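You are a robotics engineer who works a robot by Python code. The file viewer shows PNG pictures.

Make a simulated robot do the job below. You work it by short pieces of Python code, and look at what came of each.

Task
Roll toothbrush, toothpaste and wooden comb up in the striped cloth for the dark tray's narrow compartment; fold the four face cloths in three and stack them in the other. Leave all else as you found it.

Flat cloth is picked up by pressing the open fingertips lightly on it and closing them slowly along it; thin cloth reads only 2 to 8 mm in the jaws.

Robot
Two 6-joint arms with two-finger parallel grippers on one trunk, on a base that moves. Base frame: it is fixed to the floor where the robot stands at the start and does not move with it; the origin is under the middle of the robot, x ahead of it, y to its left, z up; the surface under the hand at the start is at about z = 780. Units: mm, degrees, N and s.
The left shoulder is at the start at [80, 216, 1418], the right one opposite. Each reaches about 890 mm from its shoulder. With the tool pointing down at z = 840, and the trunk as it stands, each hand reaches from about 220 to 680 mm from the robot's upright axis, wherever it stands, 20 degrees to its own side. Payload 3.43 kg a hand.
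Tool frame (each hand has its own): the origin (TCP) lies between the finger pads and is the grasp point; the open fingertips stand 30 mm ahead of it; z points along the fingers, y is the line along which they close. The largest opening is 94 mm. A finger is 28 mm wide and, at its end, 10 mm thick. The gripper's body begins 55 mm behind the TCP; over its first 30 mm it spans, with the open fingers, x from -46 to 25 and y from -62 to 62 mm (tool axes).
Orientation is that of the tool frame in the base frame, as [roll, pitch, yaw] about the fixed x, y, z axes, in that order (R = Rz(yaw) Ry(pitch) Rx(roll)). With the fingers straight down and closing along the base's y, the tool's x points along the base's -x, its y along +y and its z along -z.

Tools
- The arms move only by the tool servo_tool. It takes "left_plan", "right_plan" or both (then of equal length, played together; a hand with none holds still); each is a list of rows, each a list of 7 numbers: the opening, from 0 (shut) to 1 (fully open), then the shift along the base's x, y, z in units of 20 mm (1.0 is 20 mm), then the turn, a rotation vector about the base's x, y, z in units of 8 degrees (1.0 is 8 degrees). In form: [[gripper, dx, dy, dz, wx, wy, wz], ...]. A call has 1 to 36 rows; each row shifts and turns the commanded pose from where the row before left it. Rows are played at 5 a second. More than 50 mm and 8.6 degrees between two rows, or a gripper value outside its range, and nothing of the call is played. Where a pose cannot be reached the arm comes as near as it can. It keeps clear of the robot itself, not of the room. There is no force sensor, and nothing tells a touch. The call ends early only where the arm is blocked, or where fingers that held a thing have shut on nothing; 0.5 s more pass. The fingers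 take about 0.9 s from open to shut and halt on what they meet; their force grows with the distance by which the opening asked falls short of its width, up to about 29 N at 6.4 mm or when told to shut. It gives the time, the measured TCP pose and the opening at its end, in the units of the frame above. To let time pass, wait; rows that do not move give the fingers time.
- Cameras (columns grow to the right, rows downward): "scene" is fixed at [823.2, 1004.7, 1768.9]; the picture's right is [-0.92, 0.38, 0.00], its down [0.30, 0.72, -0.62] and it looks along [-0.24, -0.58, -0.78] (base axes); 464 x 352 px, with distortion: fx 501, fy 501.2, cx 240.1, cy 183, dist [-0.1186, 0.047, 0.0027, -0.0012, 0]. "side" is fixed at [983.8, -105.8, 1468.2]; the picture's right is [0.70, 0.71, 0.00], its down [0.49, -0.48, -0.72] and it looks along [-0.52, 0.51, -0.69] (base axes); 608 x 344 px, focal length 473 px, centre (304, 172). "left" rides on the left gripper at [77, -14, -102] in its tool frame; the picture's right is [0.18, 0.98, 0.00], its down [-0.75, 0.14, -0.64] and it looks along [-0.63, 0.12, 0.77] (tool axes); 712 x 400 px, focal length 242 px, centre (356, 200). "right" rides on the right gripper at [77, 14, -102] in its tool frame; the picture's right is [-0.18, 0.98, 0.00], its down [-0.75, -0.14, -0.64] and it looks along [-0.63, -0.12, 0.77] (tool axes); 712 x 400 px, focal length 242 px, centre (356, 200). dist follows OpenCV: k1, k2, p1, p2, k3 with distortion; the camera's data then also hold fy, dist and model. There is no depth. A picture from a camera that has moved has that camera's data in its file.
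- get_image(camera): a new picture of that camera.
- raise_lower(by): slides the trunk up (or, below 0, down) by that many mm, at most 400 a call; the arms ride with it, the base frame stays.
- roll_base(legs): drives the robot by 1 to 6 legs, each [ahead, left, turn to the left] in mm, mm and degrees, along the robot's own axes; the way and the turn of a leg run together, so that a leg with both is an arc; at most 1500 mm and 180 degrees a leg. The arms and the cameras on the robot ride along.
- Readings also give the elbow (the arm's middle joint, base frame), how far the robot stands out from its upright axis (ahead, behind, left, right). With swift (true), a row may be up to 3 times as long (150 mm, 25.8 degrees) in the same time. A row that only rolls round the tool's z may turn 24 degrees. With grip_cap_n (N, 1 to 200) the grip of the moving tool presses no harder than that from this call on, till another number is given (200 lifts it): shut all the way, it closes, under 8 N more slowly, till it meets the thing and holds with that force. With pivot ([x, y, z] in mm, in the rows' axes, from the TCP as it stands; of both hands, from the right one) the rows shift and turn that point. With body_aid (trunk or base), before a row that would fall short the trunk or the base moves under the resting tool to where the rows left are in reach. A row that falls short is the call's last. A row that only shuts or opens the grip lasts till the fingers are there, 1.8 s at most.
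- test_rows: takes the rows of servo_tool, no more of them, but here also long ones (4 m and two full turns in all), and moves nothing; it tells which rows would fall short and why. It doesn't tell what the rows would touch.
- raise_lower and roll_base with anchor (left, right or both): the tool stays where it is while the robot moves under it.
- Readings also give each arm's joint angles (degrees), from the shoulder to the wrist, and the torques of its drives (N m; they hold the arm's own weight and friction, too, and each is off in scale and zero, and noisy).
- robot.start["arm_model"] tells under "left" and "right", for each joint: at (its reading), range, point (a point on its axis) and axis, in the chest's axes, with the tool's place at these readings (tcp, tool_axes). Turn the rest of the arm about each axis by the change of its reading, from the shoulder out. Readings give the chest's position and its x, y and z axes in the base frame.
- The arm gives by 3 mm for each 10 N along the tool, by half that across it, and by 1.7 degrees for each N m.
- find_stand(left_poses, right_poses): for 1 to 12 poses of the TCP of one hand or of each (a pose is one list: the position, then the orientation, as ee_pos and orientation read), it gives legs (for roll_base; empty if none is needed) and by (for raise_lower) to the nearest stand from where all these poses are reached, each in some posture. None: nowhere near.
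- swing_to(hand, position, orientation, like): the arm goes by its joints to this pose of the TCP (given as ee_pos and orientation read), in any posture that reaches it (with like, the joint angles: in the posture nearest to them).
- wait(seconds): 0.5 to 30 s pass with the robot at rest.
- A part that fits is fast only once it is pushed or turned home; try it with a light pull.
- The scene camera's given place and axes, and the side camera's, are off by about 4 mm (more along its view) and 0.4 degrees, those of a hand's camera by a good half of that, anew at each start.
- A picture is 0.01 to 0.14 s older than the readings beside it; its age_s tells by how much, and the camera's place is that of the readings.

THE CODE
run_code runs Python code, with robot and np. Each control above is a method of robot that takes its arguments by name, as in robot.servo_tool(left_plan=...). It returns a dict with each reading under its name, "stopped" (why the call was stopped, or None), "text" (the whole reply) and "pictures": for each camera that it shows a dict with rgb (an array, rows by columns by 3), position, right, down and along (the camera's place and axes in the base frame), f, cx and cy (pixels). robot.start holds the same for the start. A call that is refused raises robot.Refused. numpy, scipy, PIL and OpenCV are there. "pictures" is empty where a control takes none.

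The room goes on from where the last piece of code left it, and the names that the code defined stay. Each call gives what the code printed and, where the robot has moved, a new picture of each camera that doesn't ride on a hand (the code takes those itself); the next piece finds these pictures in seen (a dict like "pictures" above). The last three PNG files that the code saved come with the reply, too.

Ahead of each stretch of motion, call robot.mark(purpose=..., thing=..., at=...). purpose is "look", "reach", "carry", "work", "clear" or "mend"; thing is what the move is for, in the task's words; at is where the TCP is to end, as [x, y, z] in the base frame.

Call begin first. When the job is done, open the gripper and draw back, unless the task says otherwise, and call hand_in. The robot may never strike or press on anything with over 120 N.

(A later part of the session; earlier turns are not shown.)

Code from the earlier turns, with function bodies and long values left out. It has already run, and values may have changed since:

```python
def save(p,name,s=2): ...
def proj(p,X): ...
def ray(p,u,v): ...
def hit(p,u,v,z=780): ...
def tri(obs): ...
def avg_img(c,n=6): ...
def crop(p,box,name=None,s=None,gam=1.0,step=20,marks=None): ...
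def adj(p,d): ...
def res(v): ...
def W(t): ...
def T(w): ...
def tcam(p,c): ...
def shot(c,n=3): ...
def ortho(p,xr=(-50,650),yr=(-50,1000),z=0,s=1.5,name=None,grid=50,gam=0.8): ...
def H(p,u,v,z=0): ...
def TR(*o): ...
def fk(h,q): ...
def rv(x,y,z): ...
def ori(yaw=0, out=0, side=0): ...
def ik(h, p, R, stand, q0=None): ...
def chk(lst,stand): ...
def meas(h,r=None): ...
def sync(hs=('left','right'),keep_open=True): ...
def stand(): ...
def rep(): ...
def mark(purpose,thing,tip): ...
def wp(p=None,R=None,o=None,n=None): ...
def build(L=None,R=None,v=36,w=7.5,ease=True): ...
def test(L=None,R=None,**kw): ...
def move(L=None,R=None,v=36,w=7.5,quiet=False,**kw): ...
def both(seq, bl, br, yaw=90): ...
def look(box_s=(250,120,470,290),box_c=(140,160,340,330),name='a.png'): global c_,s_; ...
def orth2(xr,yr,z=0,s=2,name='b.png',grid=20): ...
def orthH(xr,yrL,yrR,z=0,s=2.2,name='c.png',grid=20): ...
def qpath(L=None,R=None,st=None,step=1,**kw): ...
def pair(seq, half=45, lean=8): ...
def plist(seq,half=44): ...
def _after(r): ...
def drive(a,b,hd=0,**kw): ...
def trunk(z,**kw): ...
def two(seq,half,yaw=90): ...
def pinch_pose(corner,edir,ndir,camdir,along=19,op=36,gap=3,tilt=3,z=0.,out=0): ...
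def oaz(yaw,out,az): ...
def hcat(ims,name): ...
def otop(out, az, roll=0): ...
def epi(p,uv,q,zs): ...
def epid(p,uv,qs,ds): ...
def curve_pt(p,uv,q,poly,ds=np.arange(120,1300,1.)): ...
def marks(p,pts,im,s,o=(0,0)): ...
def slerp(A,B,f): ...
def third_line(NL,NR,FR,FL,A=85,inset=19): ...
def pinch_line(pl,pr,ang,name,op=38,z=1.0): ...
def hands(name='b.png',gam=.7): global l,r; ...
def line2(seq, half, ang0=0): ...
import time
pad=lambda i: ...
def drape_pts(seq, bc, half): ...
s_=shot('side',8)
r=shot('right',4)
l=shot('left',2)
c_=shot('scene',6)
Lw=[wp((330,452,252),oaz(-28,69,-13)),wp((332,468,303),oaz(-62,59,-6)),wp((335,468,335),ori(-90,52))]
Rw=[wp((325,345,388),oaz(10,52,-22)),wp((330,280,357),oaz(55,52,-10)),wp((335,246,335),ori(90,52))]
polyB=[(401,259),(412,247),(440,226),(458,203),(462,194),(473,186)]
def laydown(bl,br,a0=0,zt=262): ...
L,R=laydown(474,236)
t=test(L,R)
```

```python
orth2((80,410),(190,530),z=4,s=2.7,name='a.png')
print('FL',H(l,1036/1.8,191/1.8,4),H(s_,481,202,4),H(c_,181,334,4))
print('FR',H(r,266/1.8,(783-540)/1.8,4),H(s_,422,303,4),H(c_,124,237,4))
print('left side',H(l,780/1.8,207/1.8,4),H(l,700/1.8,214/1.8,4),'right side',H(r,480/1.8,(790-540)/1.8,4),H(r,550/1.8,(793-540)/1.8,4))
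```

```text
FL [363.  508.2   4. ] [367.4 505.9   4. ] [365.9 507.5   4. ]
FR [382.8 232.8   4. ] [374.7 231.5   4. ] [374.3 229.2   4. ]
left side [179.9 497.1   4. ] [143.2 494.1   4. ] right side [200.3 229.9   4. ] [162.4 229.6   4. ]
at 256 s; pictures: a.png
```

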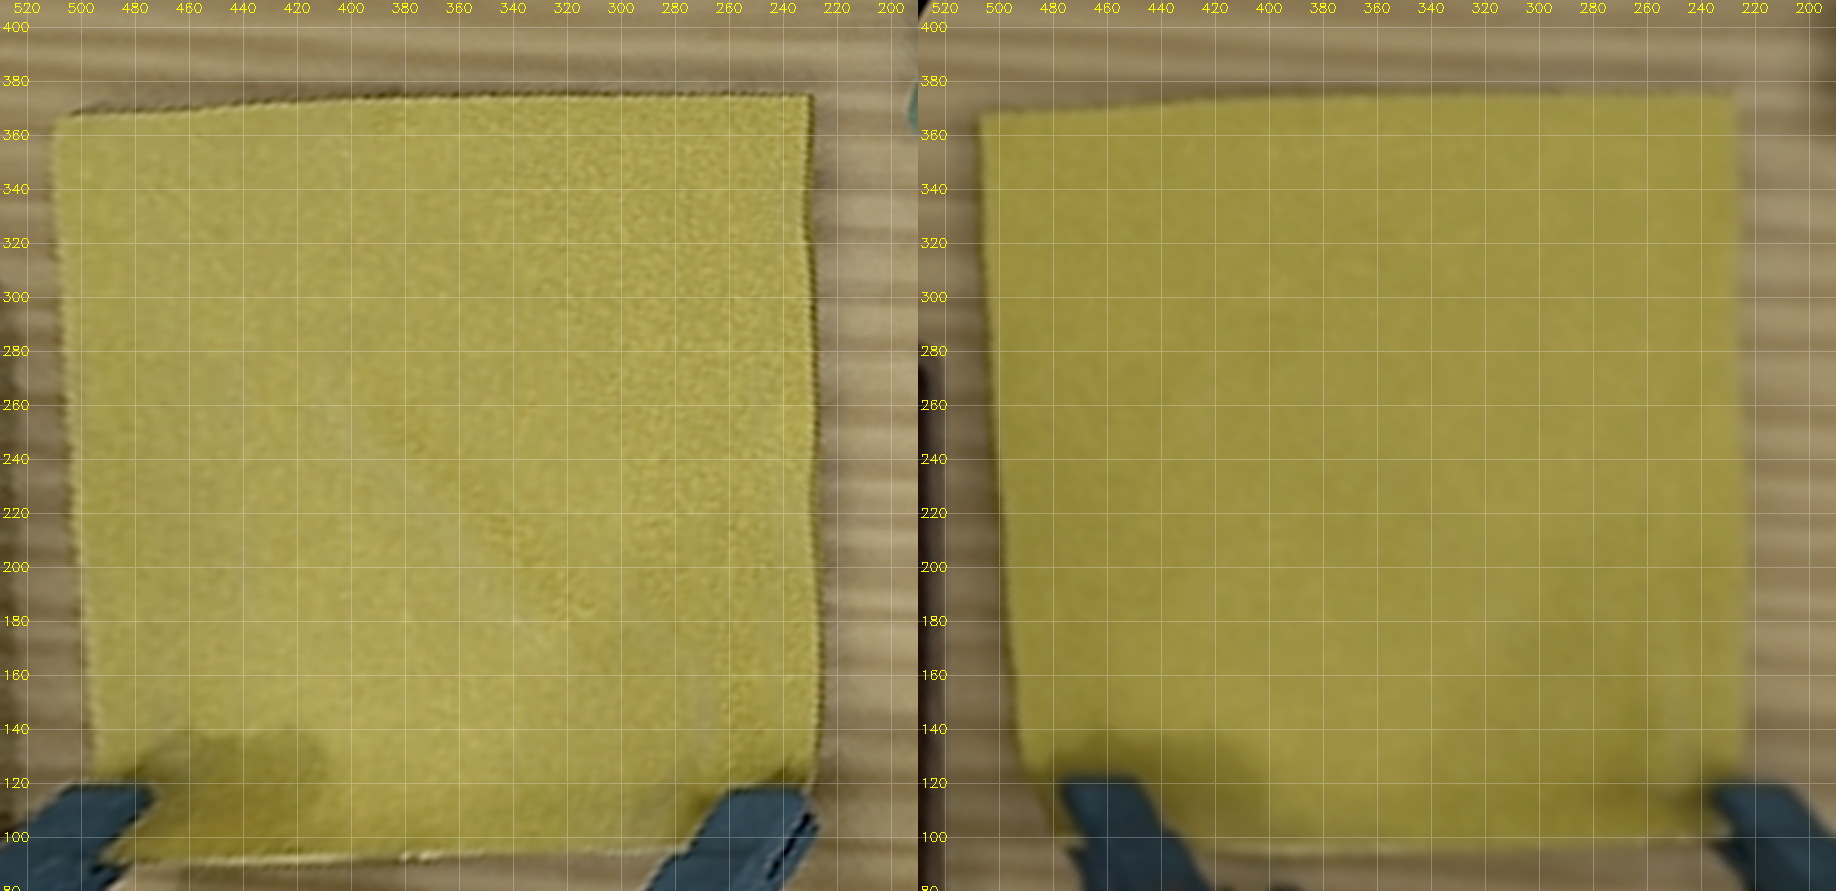

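```python
pl=np.array([180.,479.]); pr=np.array([186.,245.]); ang=1.5
mark('clear','yellow face cloth',(95,355,45))
L,R=both([(118,15,25,18,1),(96,30,24,22,2),(100,58,18,30,2)],474,236); L[0]['p']=None;R[0]['p']=None
L2=[wp((150,478,56),ori(-90+ang,6),38,2),wp((*pl,26),ori(-90+ang),38,2)]; R2=[wp((154,242,56),ori(90+ang,6),38,2),wp((*pr,26),ori(90+ang),38,2)]
t=test(L+L2,R+R2); qpath(L+L2,R+R2); assert 'every row' in t
move(L,R,quiet=True)
mark('reach','yellow face cloth',(183,362,2))
move(L2,R2); time.sleep(.5)
look((270,130,520,310),(100,170,300,352)); hands(gam=.65); orthH((60,400),(400,540),(180,320),z=4,s=3,name='c.png')
```

```text
rows 9
left hand would fall short: row 2, 3 (row 2: the arm would meet the robot's body; short by 9.0 mm and 0.0 degrees; another posture of the arm reaches the last pose; with body_aid the robot looks for a place from which the rows are in reach)
left maxerr 0.0 at 5 qmin [-59   9  58 -21 -94 -47] qmax [-42  30  89   0 -78 -31]
right maxerr 0.0 at 5 qmin [  21  -14   86    0  -99 -128] qmax [  37   12  114   14  -74 -112]
Traceback (most recent call last):
  File "code110", line 5, in <module>
    t=test(L+L2,R+R2); qpath(L+L2,R+R2); assert 'every row' in t
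                                                ^^^^^^^^^^^^^^^^
AssertionError
at 256 s; pictures: scene, side
```

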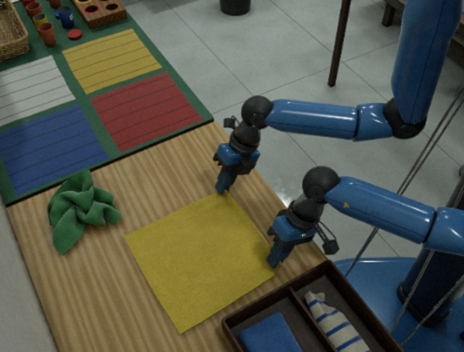

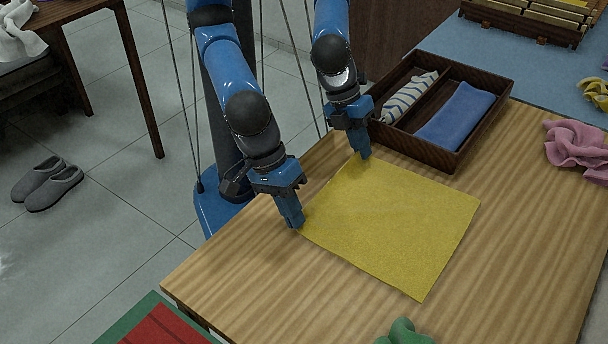

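```python
L,R=both([(118,15,25,18,1),(98,30,17,22,2),(102,58,10,30,2)],474,236); L[0]['p']=None;R[0]['p']=None
L2[0]['R']=ori(-90+ang,4);R2[0]['R']=ori(90+ang,4)
t=test(L+L2,R+R2); assert 'every row' in t
move(L,R,quiet=True)
mark('reach','yellow face cloth',(183,362,2))
move(L2,R2); time.sleep(.5)
look((270,130,520,310),(100,170,300,352)); hands(gam=.65); orthH((60,400),(400,540),(180,320),z=4,s=3,name='c.png')
```

```text
rows 9
every row is in reach
left tip [180.1 478.1  26.8] d [ 0.1 -0.9  0.8] drot [ 0.4 -0.1 -0.2] open 37.8 q [-42  30  58   0 -88 -47]
right tip [185.3 244.9  26.4] d [-0.7 -0.1  0.4] drot [-0.   0.1 -0.2] open 38.2 q [  21   12   86    0  -98 -112]
t 259.7 stopped None stand [-2.9580e+02  6.1260e+02  2.0000e-01  1.3851e+03]
at 260 s; pictures: scene, side, a.png, b.png, c.png
```

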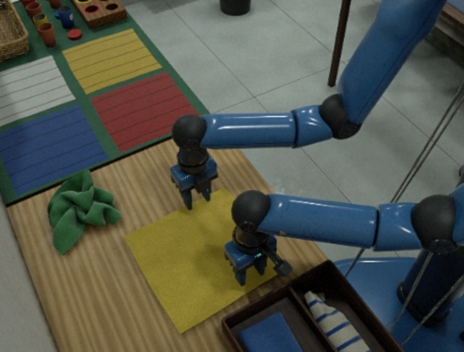

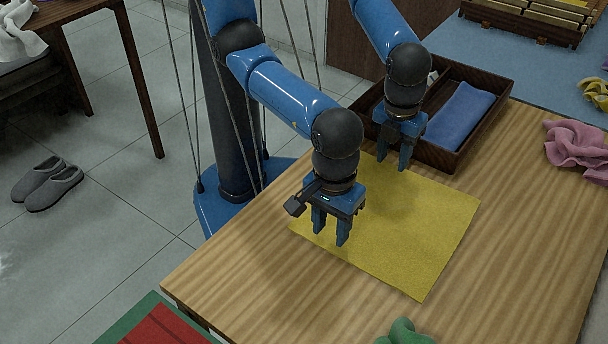

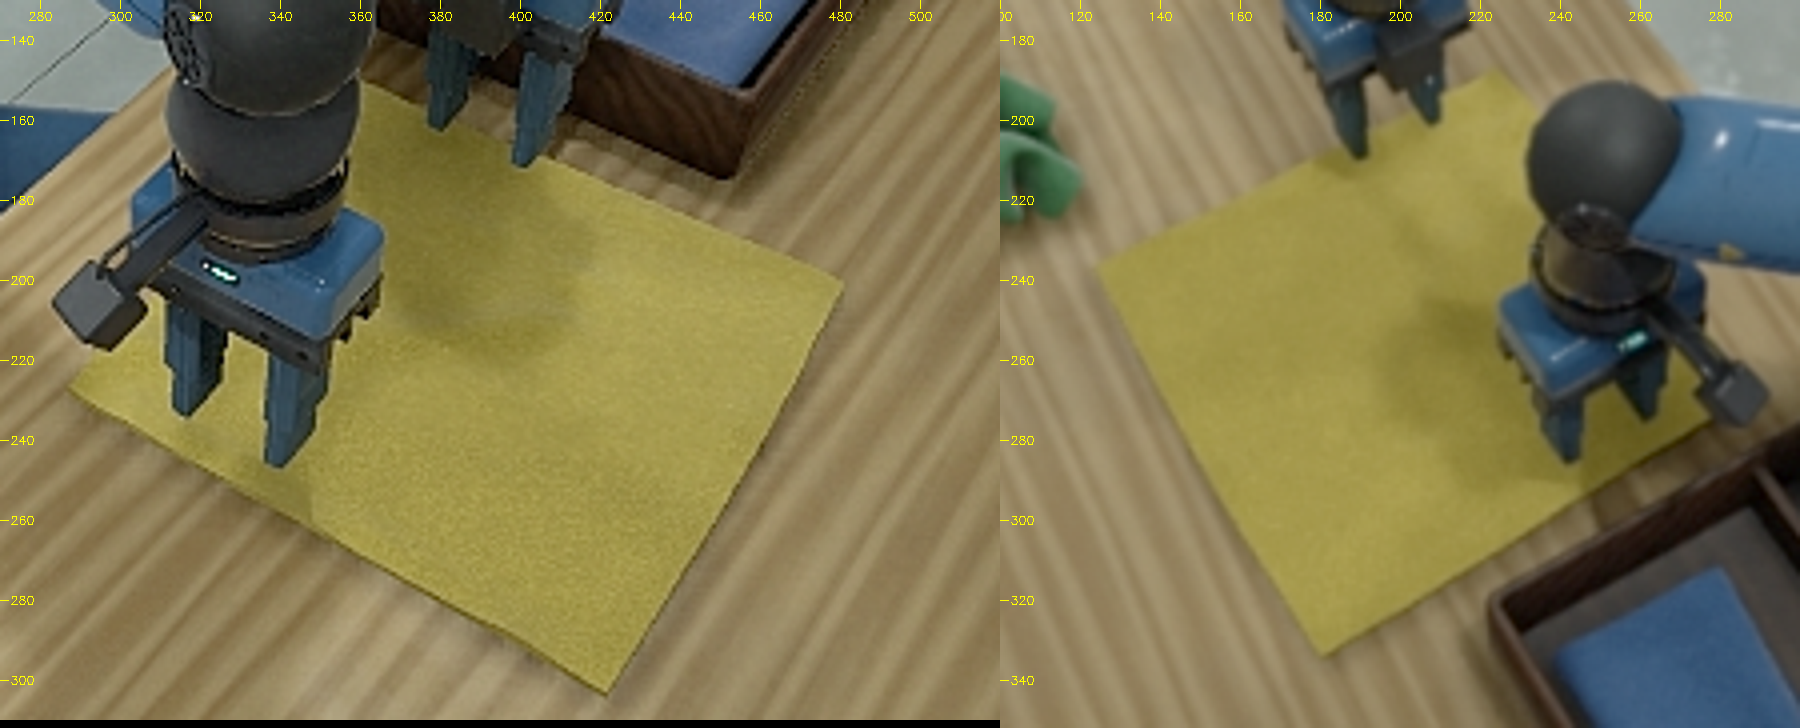

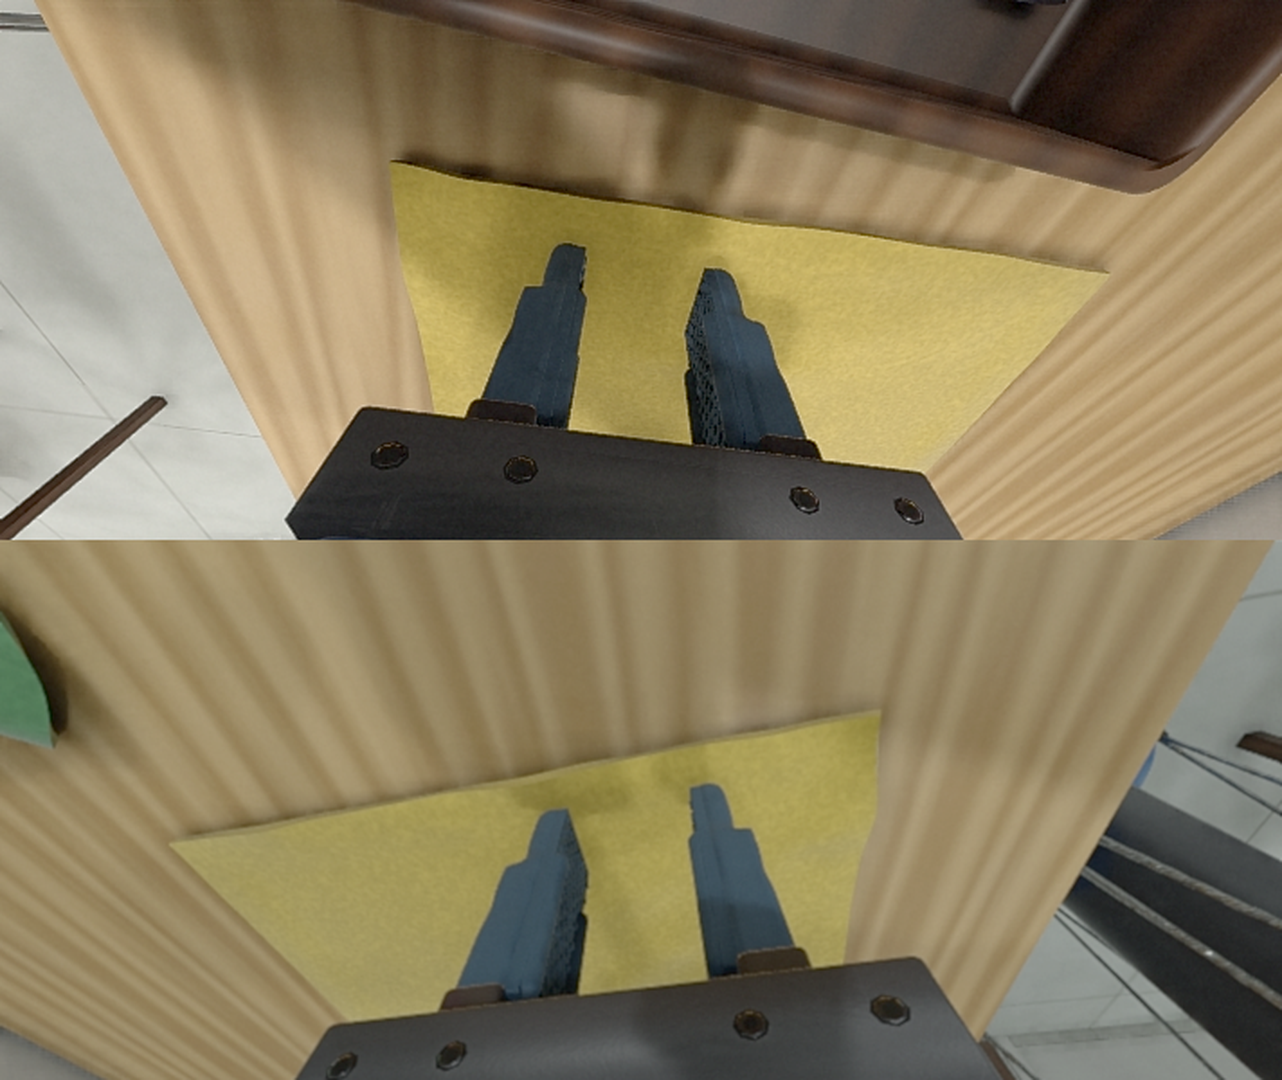

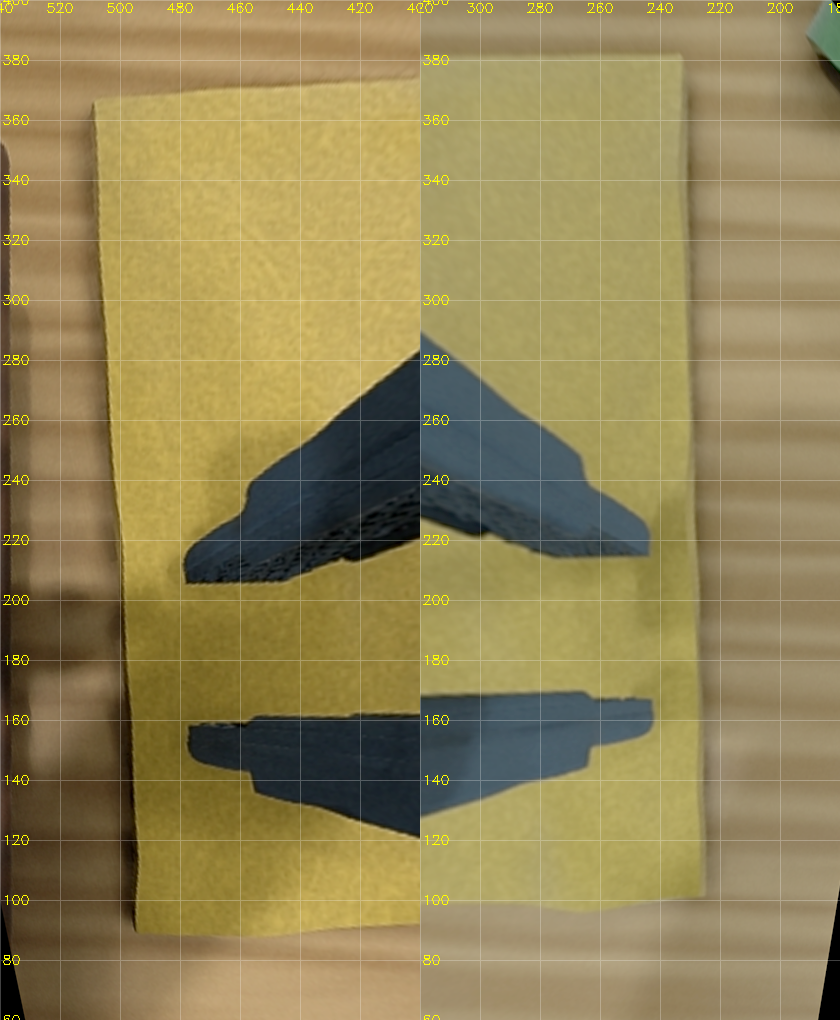

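```python
pl=np.array([179.,479.5]); pr=np.array([186.5,245.])
move([wp((*pl,8),n=1),wp((*pl,1.3),n=2)],[wp((*pr,8),n=1),wp((*pr,1.6),n=2)])
move([wp(o=0,n=5),wp(n=1)],[wp(o=0,n=5),wp(n=1)]); time.sleep(.5)
l=shot('left',3);r=shot('right',3)
hcat([crop(l,(220,80,520,220),s=3,gam=.65),crop(r,(190,80,490,220),s=3,gam=.6)],'b.png')
```

```text
left tip [178.9 478.5   3.6] d [-0.1 -1.   2.3] drot [ 0.3 -0.3 -0.2] open 37.8 q [-42  31  52   0 -83 -47]
right tip [186.1 244.4   3.6] d [-0.4 -0.6  2. ] drot [ 0.  -0.1 -0.3] open 38.2 q [  21   12   81    0  -93 -112]
t 260.6 stopped None stand [-2.9670e+02  6.1330e+02  2.0000e-01  1.3852e+03]
left tip [179.3 479.    3.3] d [ 0.3 -0.5  2. ] drot [ 0.1 -0.2 -0.3] open 6.6 q [-42  31  52   0 -83 -47]
right tip [187.2 244.6   3.6] d [ 0.7 -0.4  2. ] drot [-0.1 -0.  -0.3] open 7.0 q [  21   12   81    0  -93 -112]
t 268.4 stopped None stand [-2.9610e+02  6.1300e+02  2.0000e-01  1.3851e+03]
at 268 s; pictures: scene, side, b.png
```

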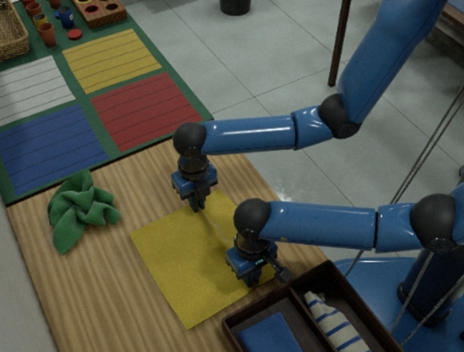

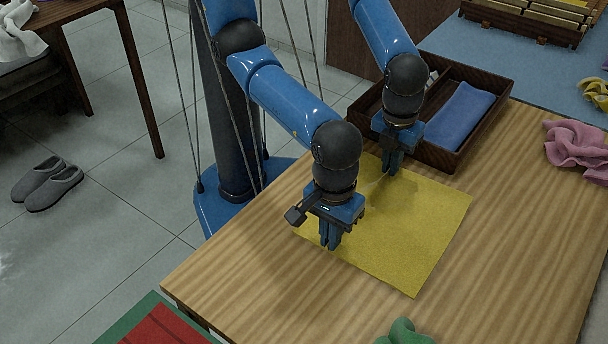

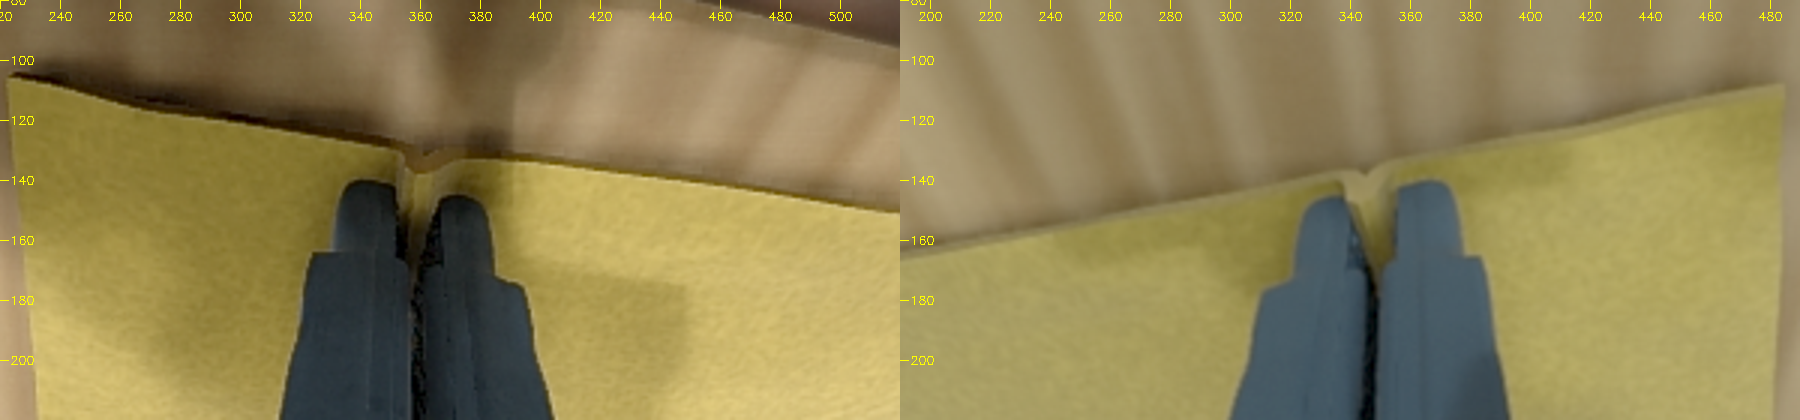

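```python
orthH((60,400),(400,540),(180,320),z=4,s=3,name='c.png')
```

```text
at 268 s; pictures: c.png
```

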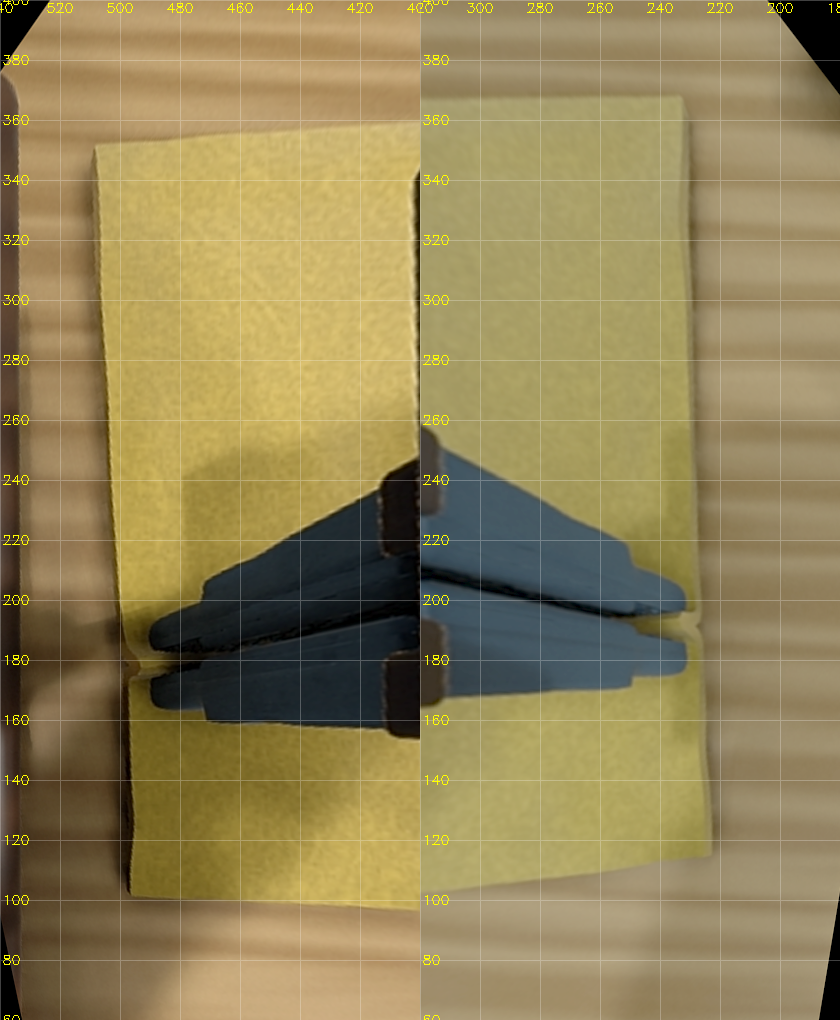

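```python
half=float(np.linalg.norm(pl-pr)/2)
seq=[(183,362,35,3,0,2,1.7),(205,364,140,14,0,3,1),(220,400,245,25,0,3,0),(205,550,262,28,0,4),(160,716,250,29,0,5)]
L,R=line2(seq,half); t=test(L,R); qpath(L,R); assert 'every row' in t
mark('carry','yellow face cloth',(160,716,250))
move(L,R); time.sleep(3)
look((380,0,540,180),(200,200,400,352)); hands()
```

```text
rows 19
every row is in reach
left maxerr 0.0 at 9 qmin [ -44   -2   57  -18 -112  -91] qmax [  1  29 140   1 -85 -46]
right maxerr 0.0 at 14 qmin [ -37    7   85  -19 -113 -113] qmax [ 23  12 133   8 -94 -63]
left tip [160.1 831.9 250.2] d [ 0.1 -1.5  0.2] drot [0.3 0.5 0.1] open 3.9 q [   0   -1  140    0 -110  -91]
right tip [159.8 597.6 249.8] d [-0.2 -1.1 -0.2] drot [0.2 0.  0.1] open 5.9 q [ -37    7  129  -18 -112  -63]
t 272.8 stopped None stand [-2.9530e+02  6.1190e+02  2.0000e-01  1.3851e+03]
at 274 s; pictures: scene, side, a.png, b.png
```

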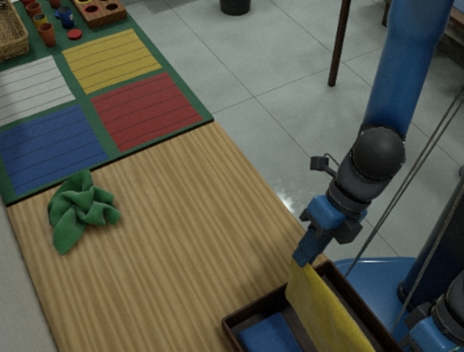

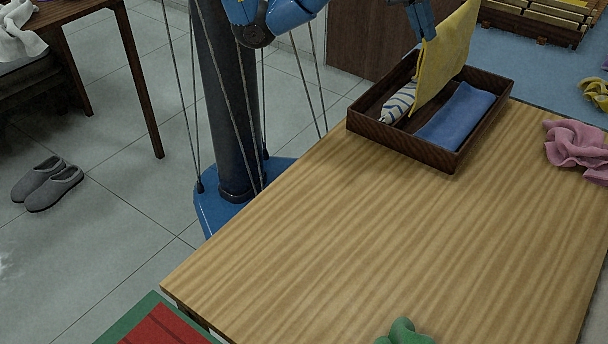

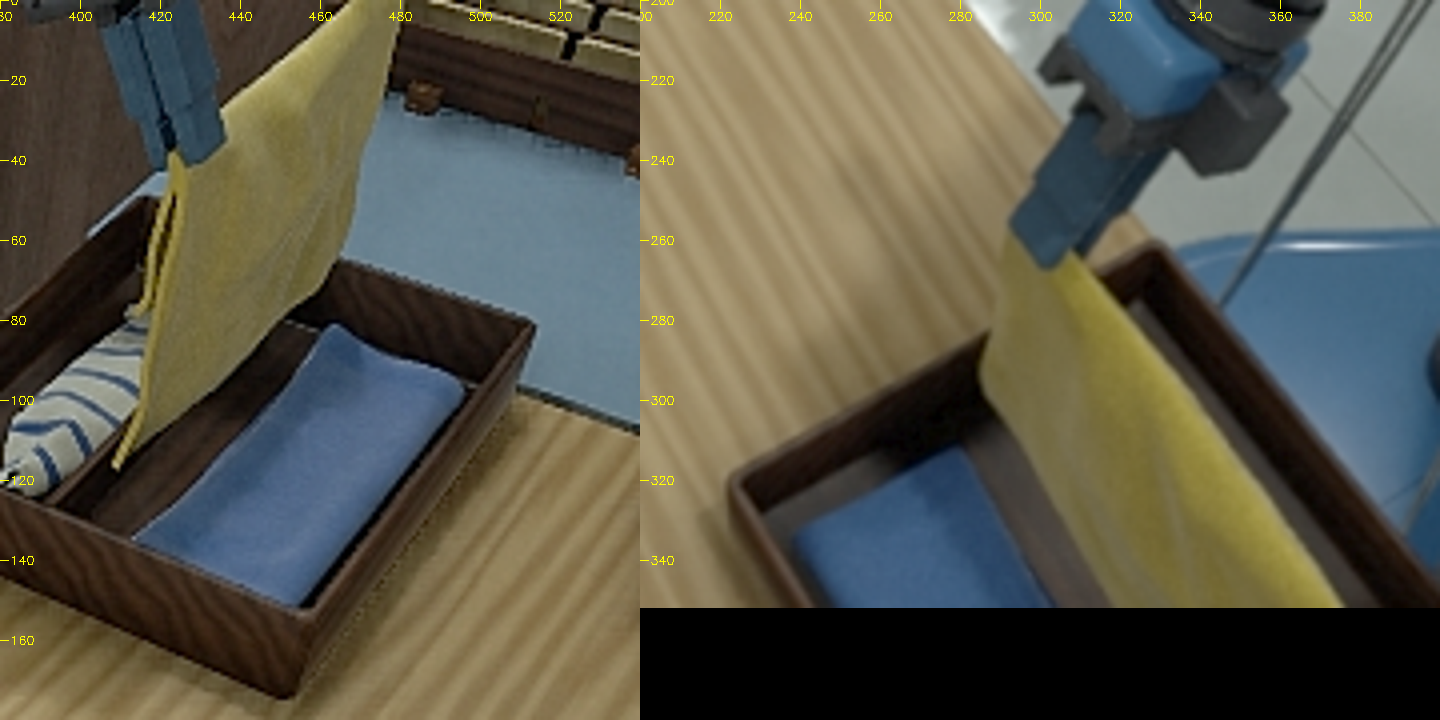

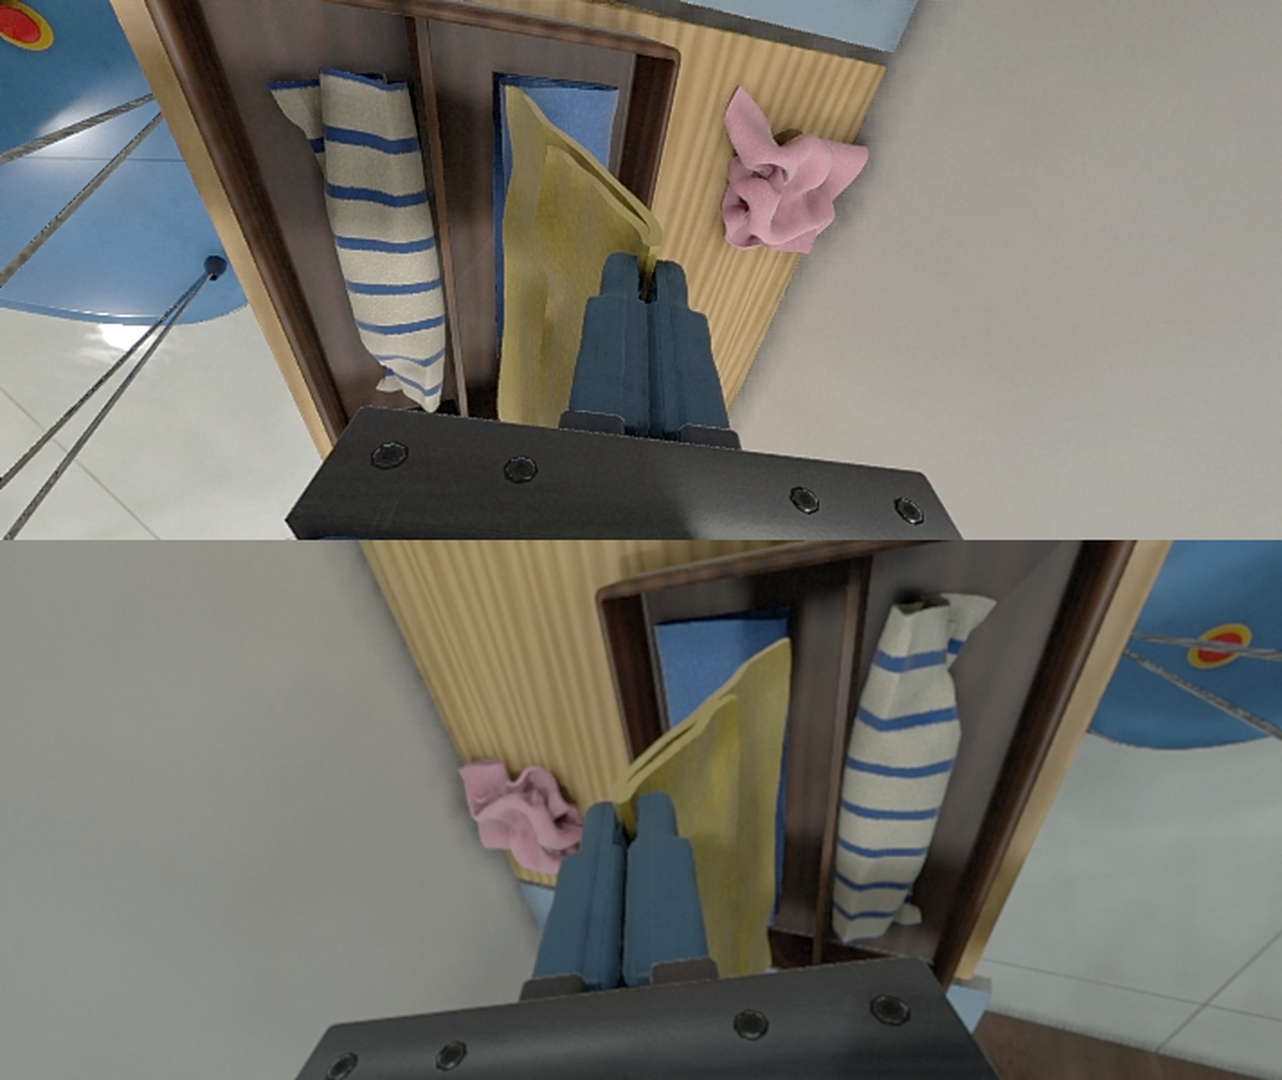

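```python
print('RB',TR((r,788/1.8,(638-540)/1.8),(s_,409,117)))
print('LB',TR((l,507/1.8,86/1.8),(s_,464,66)))
print('RA',TR((r,735/1.8,(697-540)/1.8),(s_,414.5,78)))
hcat([crop(l,(260,30,400,170),s=5,gam=.7,step=10),crop(s_,(400,0,490,125),s=7,gam=.7,step=10)],'a.png')
polyB=[(409,117),(420,108),(435,94),(452,78),(459,73),(464,66)]
for uv in [(436,100),(433,150),(429,200)]: print(curve_pt(r,uv,s_,polyB))
for uv in [(284,90),(279,130),(277,200)]: print(curve_pt(l,uv,s_,polyB))
```

```text
RB (array([158.2, 580.5,  74. ]), array([0.3, 0.3]))
LB (array([166.5, 856. ,  69.6]), array([1.9, 1.9]))
RA (array([154.2, 580.1, 170.7]), array([0.5, 0.5]))
(array([160.1, 627.7,  70.1]), np.float64(0.1))
(array([162.5, 693.4,  69.4]), np.float64(0.1))
(array([166.8, 781.9,  70.4]), np.float64(0.0))
(array([168. , 812. ,  66.1]), np.float64(0.1))
(array([162.1, 761. ,  63.3]), np.float64(0.1))
(array([157. , 641.9,  63.5]), np.float64(0.1))
at 274 s; pictures: a.png
```

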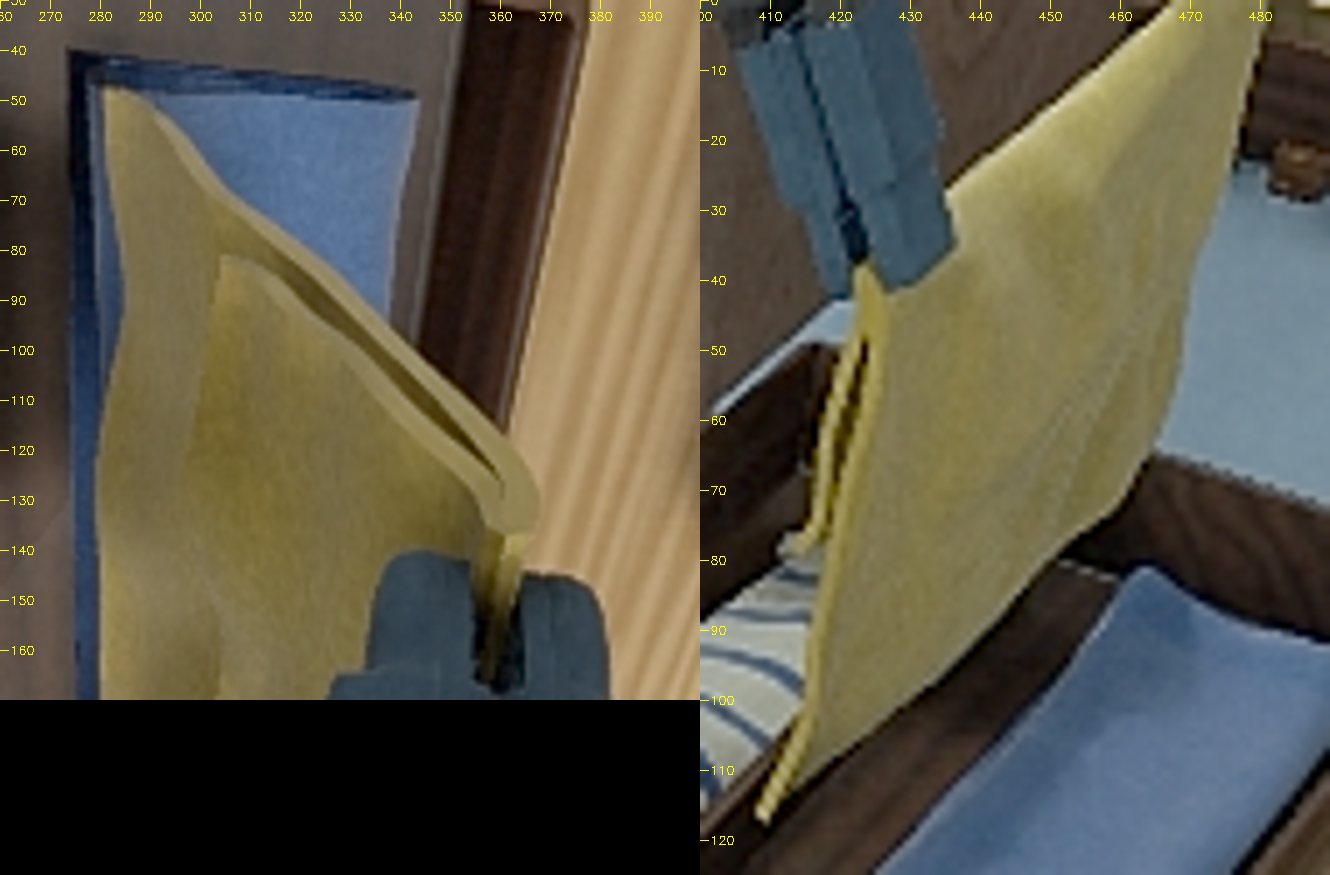

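```python
L,R=drape_pts([(157,204,25,0,3,1,-1),(172,193,24,0,2,1,-1),(196,186,24,0,2,1,-1),(224,162,25,0,2,1,0),(250,133,27,0,2,1,0),(263,112,29,0,2,1,0),(263,101,30,0,1,1,0)],713.5,half)
t=test(L,R); assert 'every row' in t
mark('work','yellow face cloth',(263,714,101))
move(L,R); time.sleep(2)
look((380,0,540,180),(200,200,400,352)); l=shot('left',3);r=shot('right',3)
hcat([crop(l,(150,40,420,220),s=3,gam=.55),crop(r,(300,40,570,220),s=3,gam=.45)],'b.png')
```

```text
rows 14
every row is in reach
left tip [262.8 830.5 102.9] d [-0.2 -0.3  0.9] drot [0.3 0.2 0.1] open 3.9 q [  0   2 106   0 -78 -90]
right tip [262.3 596.  100.3] d [-0.7 -0.2  0.3] drot [0.2 0.  0.1] open 5.9 q [-28   9  97 -14 -79 -62]
t 277.7 stopped None stand [-2.9570e+02  6.1280e+02  2.0000e-01  1.3851e+03]
at 278 s; pictures: scene, side, a.png, b.png
```

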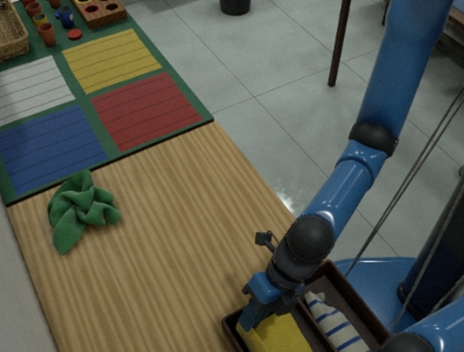

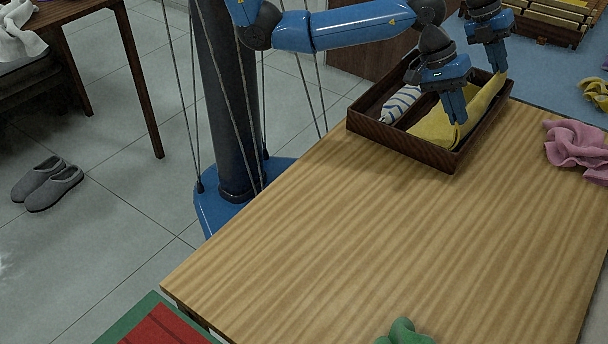

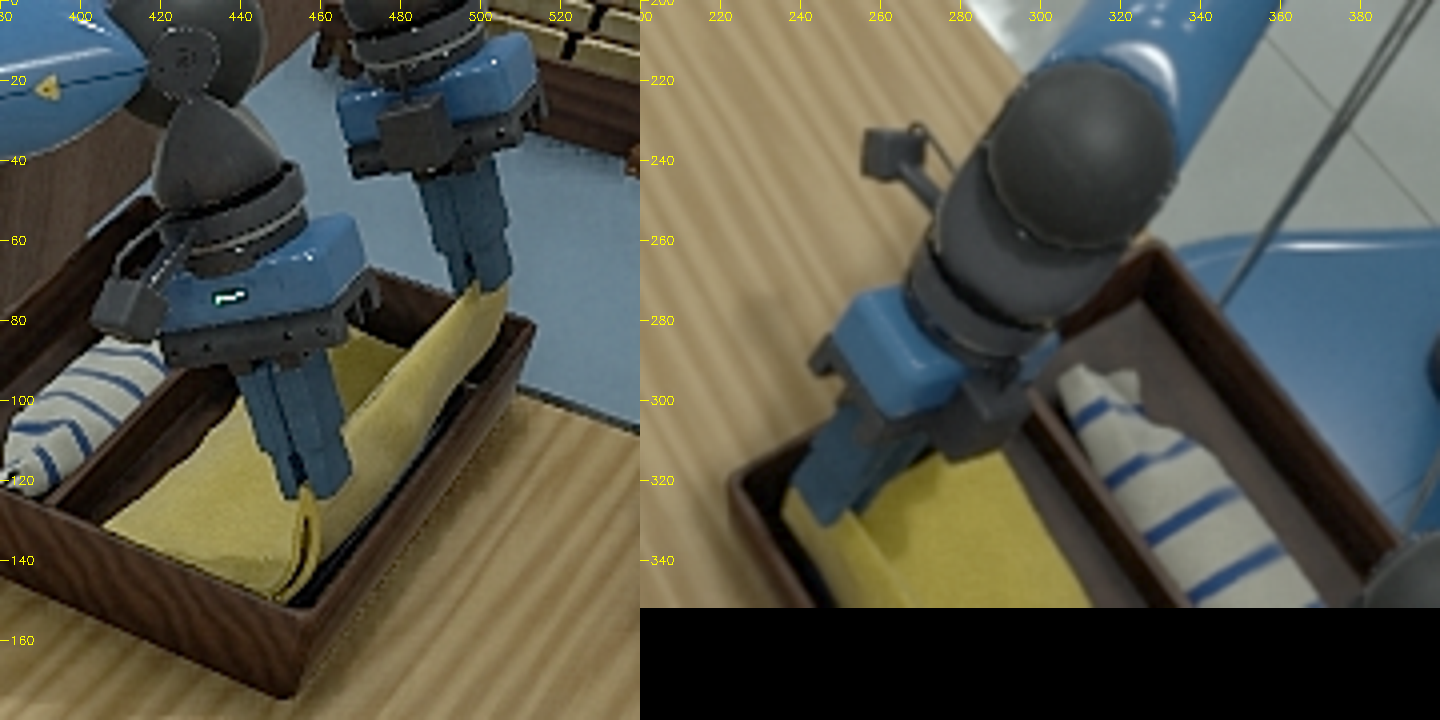

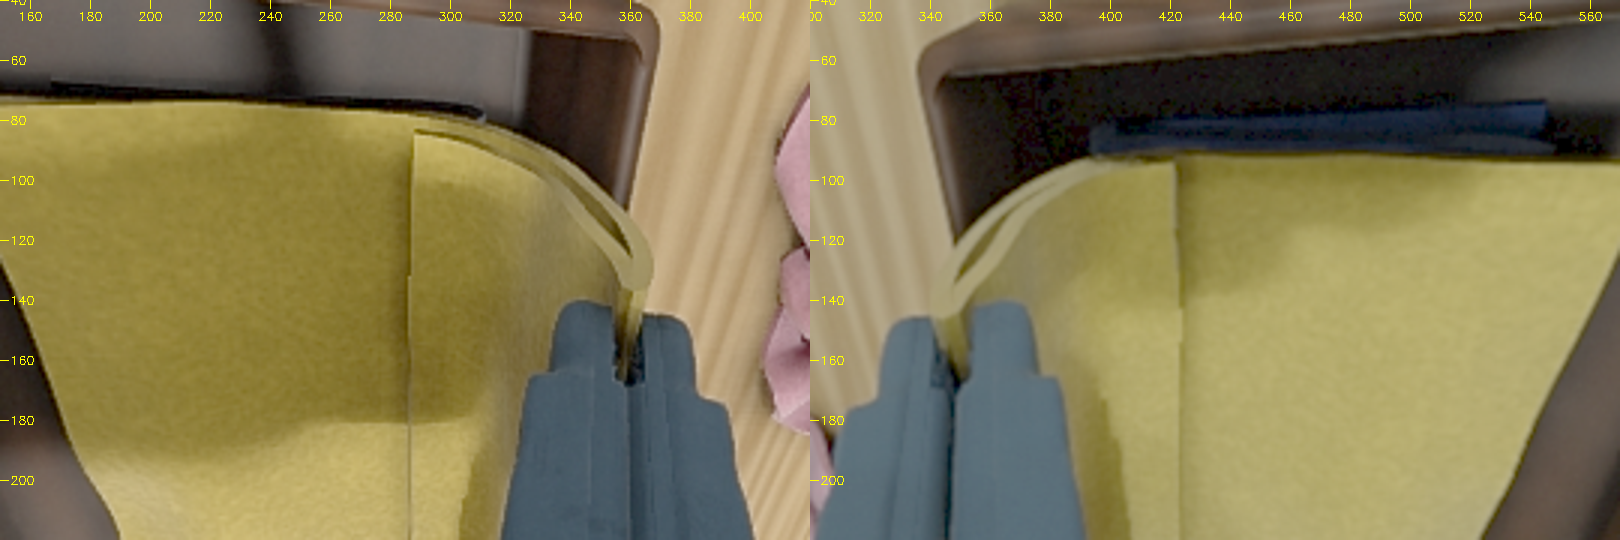

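```python
hcat([crop(l,(110,40,400,240),s=3,gam=.55),crop(r,(320,40,610,240),s=3,gam=.45)],'b.png')
orthH((120,300),(700,890),(540,730),z=24,s=4,name='c.png')
print('RA',TR((r,421,94),(s_,447,146)))
```

```text
RA (array([248.8, 581.7,  34.9]), array([5.1, 5.1]))
at 278 s; pictures: b.png, c.png
```

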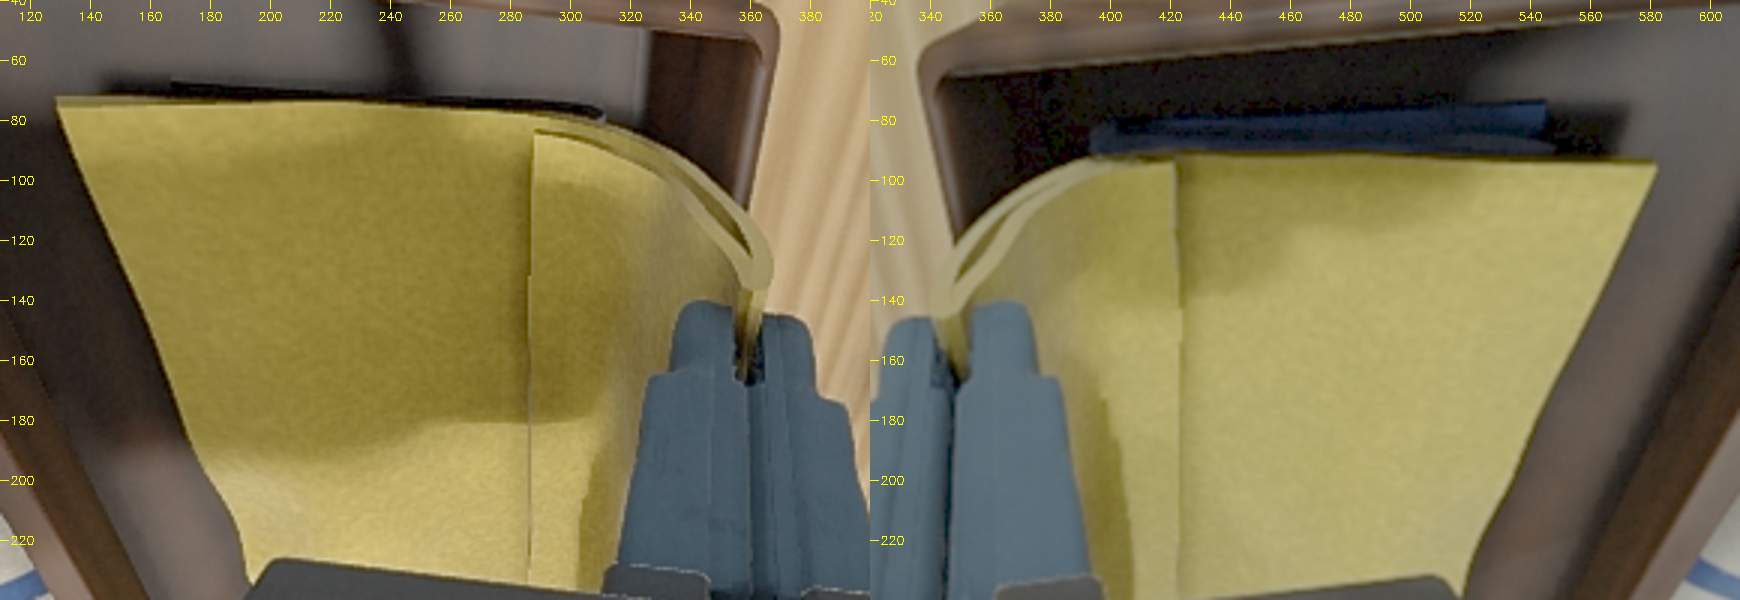

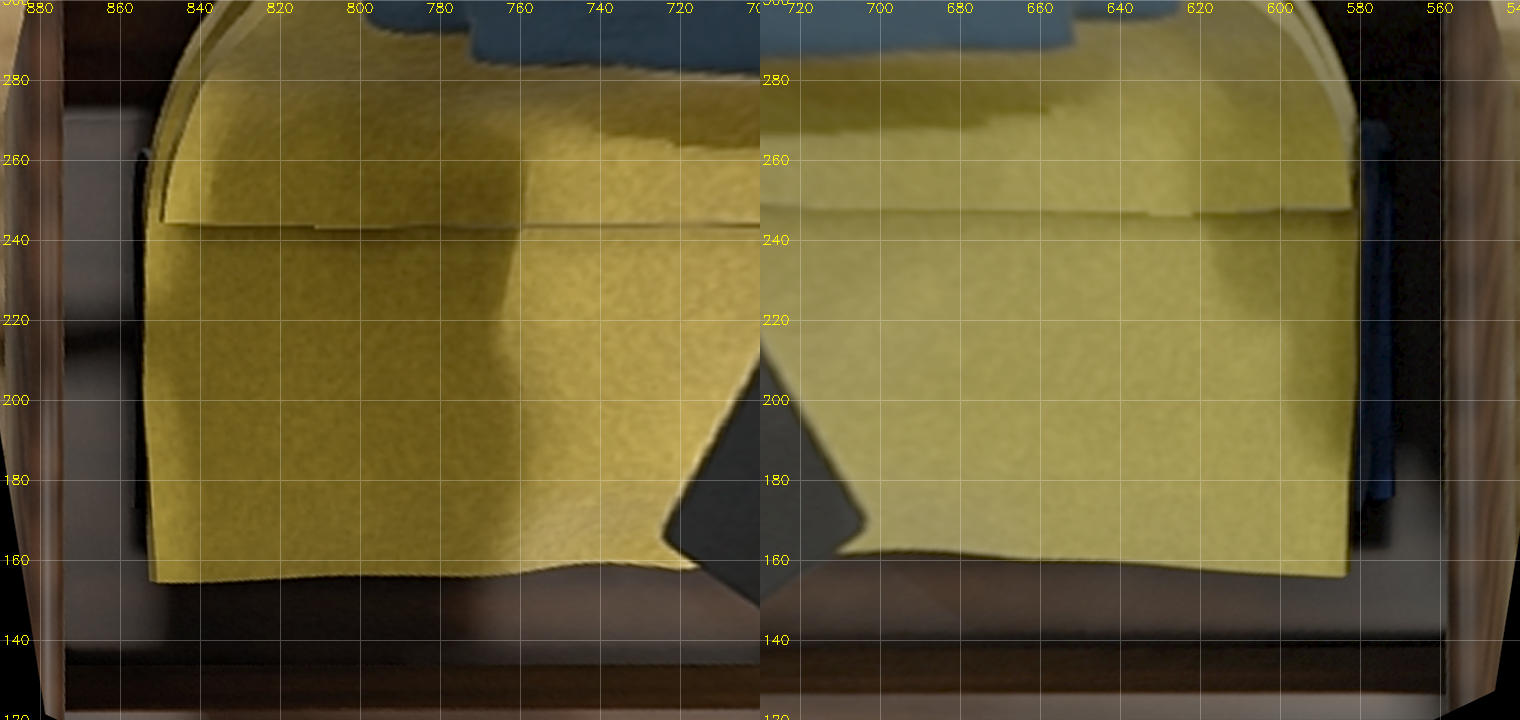

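```python
L,R=drape_pts([(266,150,29,0,4,1,0)],712.5,half)
mark('mend','yellow face cloth',(266,713,150))
move(L,R); time.sleep(1.5)
l=shot('left',3);r=shot('right',3)
hcat([crop(l,(110,30,400,240),s=3,gam=.55),crop(r,(320,30,610,240),s=3,gam=.45)],'b.png')
orthH((120,300),(700,890),(540,730),z=24,s=4,name='c.png')
```

```text
left tip [266.  829.4 151.1] d [ 0.  -0.4  0.1] drot [0.1 0.1 0.2] open 3.9 q [  0   5 112   0 -88 -90]
right tip [264.9 594.8 148.8] d [-1.1 -0.4 -0.2] drot [0.3 0.3 0.1] open 5.9 q [-28  12 102 -13 -88 -64]
t 279.1 stopped None stand [-2.955e+02  6.128e+02  2.000e-01  1.385e+03]
at 280 s; pictures: scene, side, b.png, c.png
```

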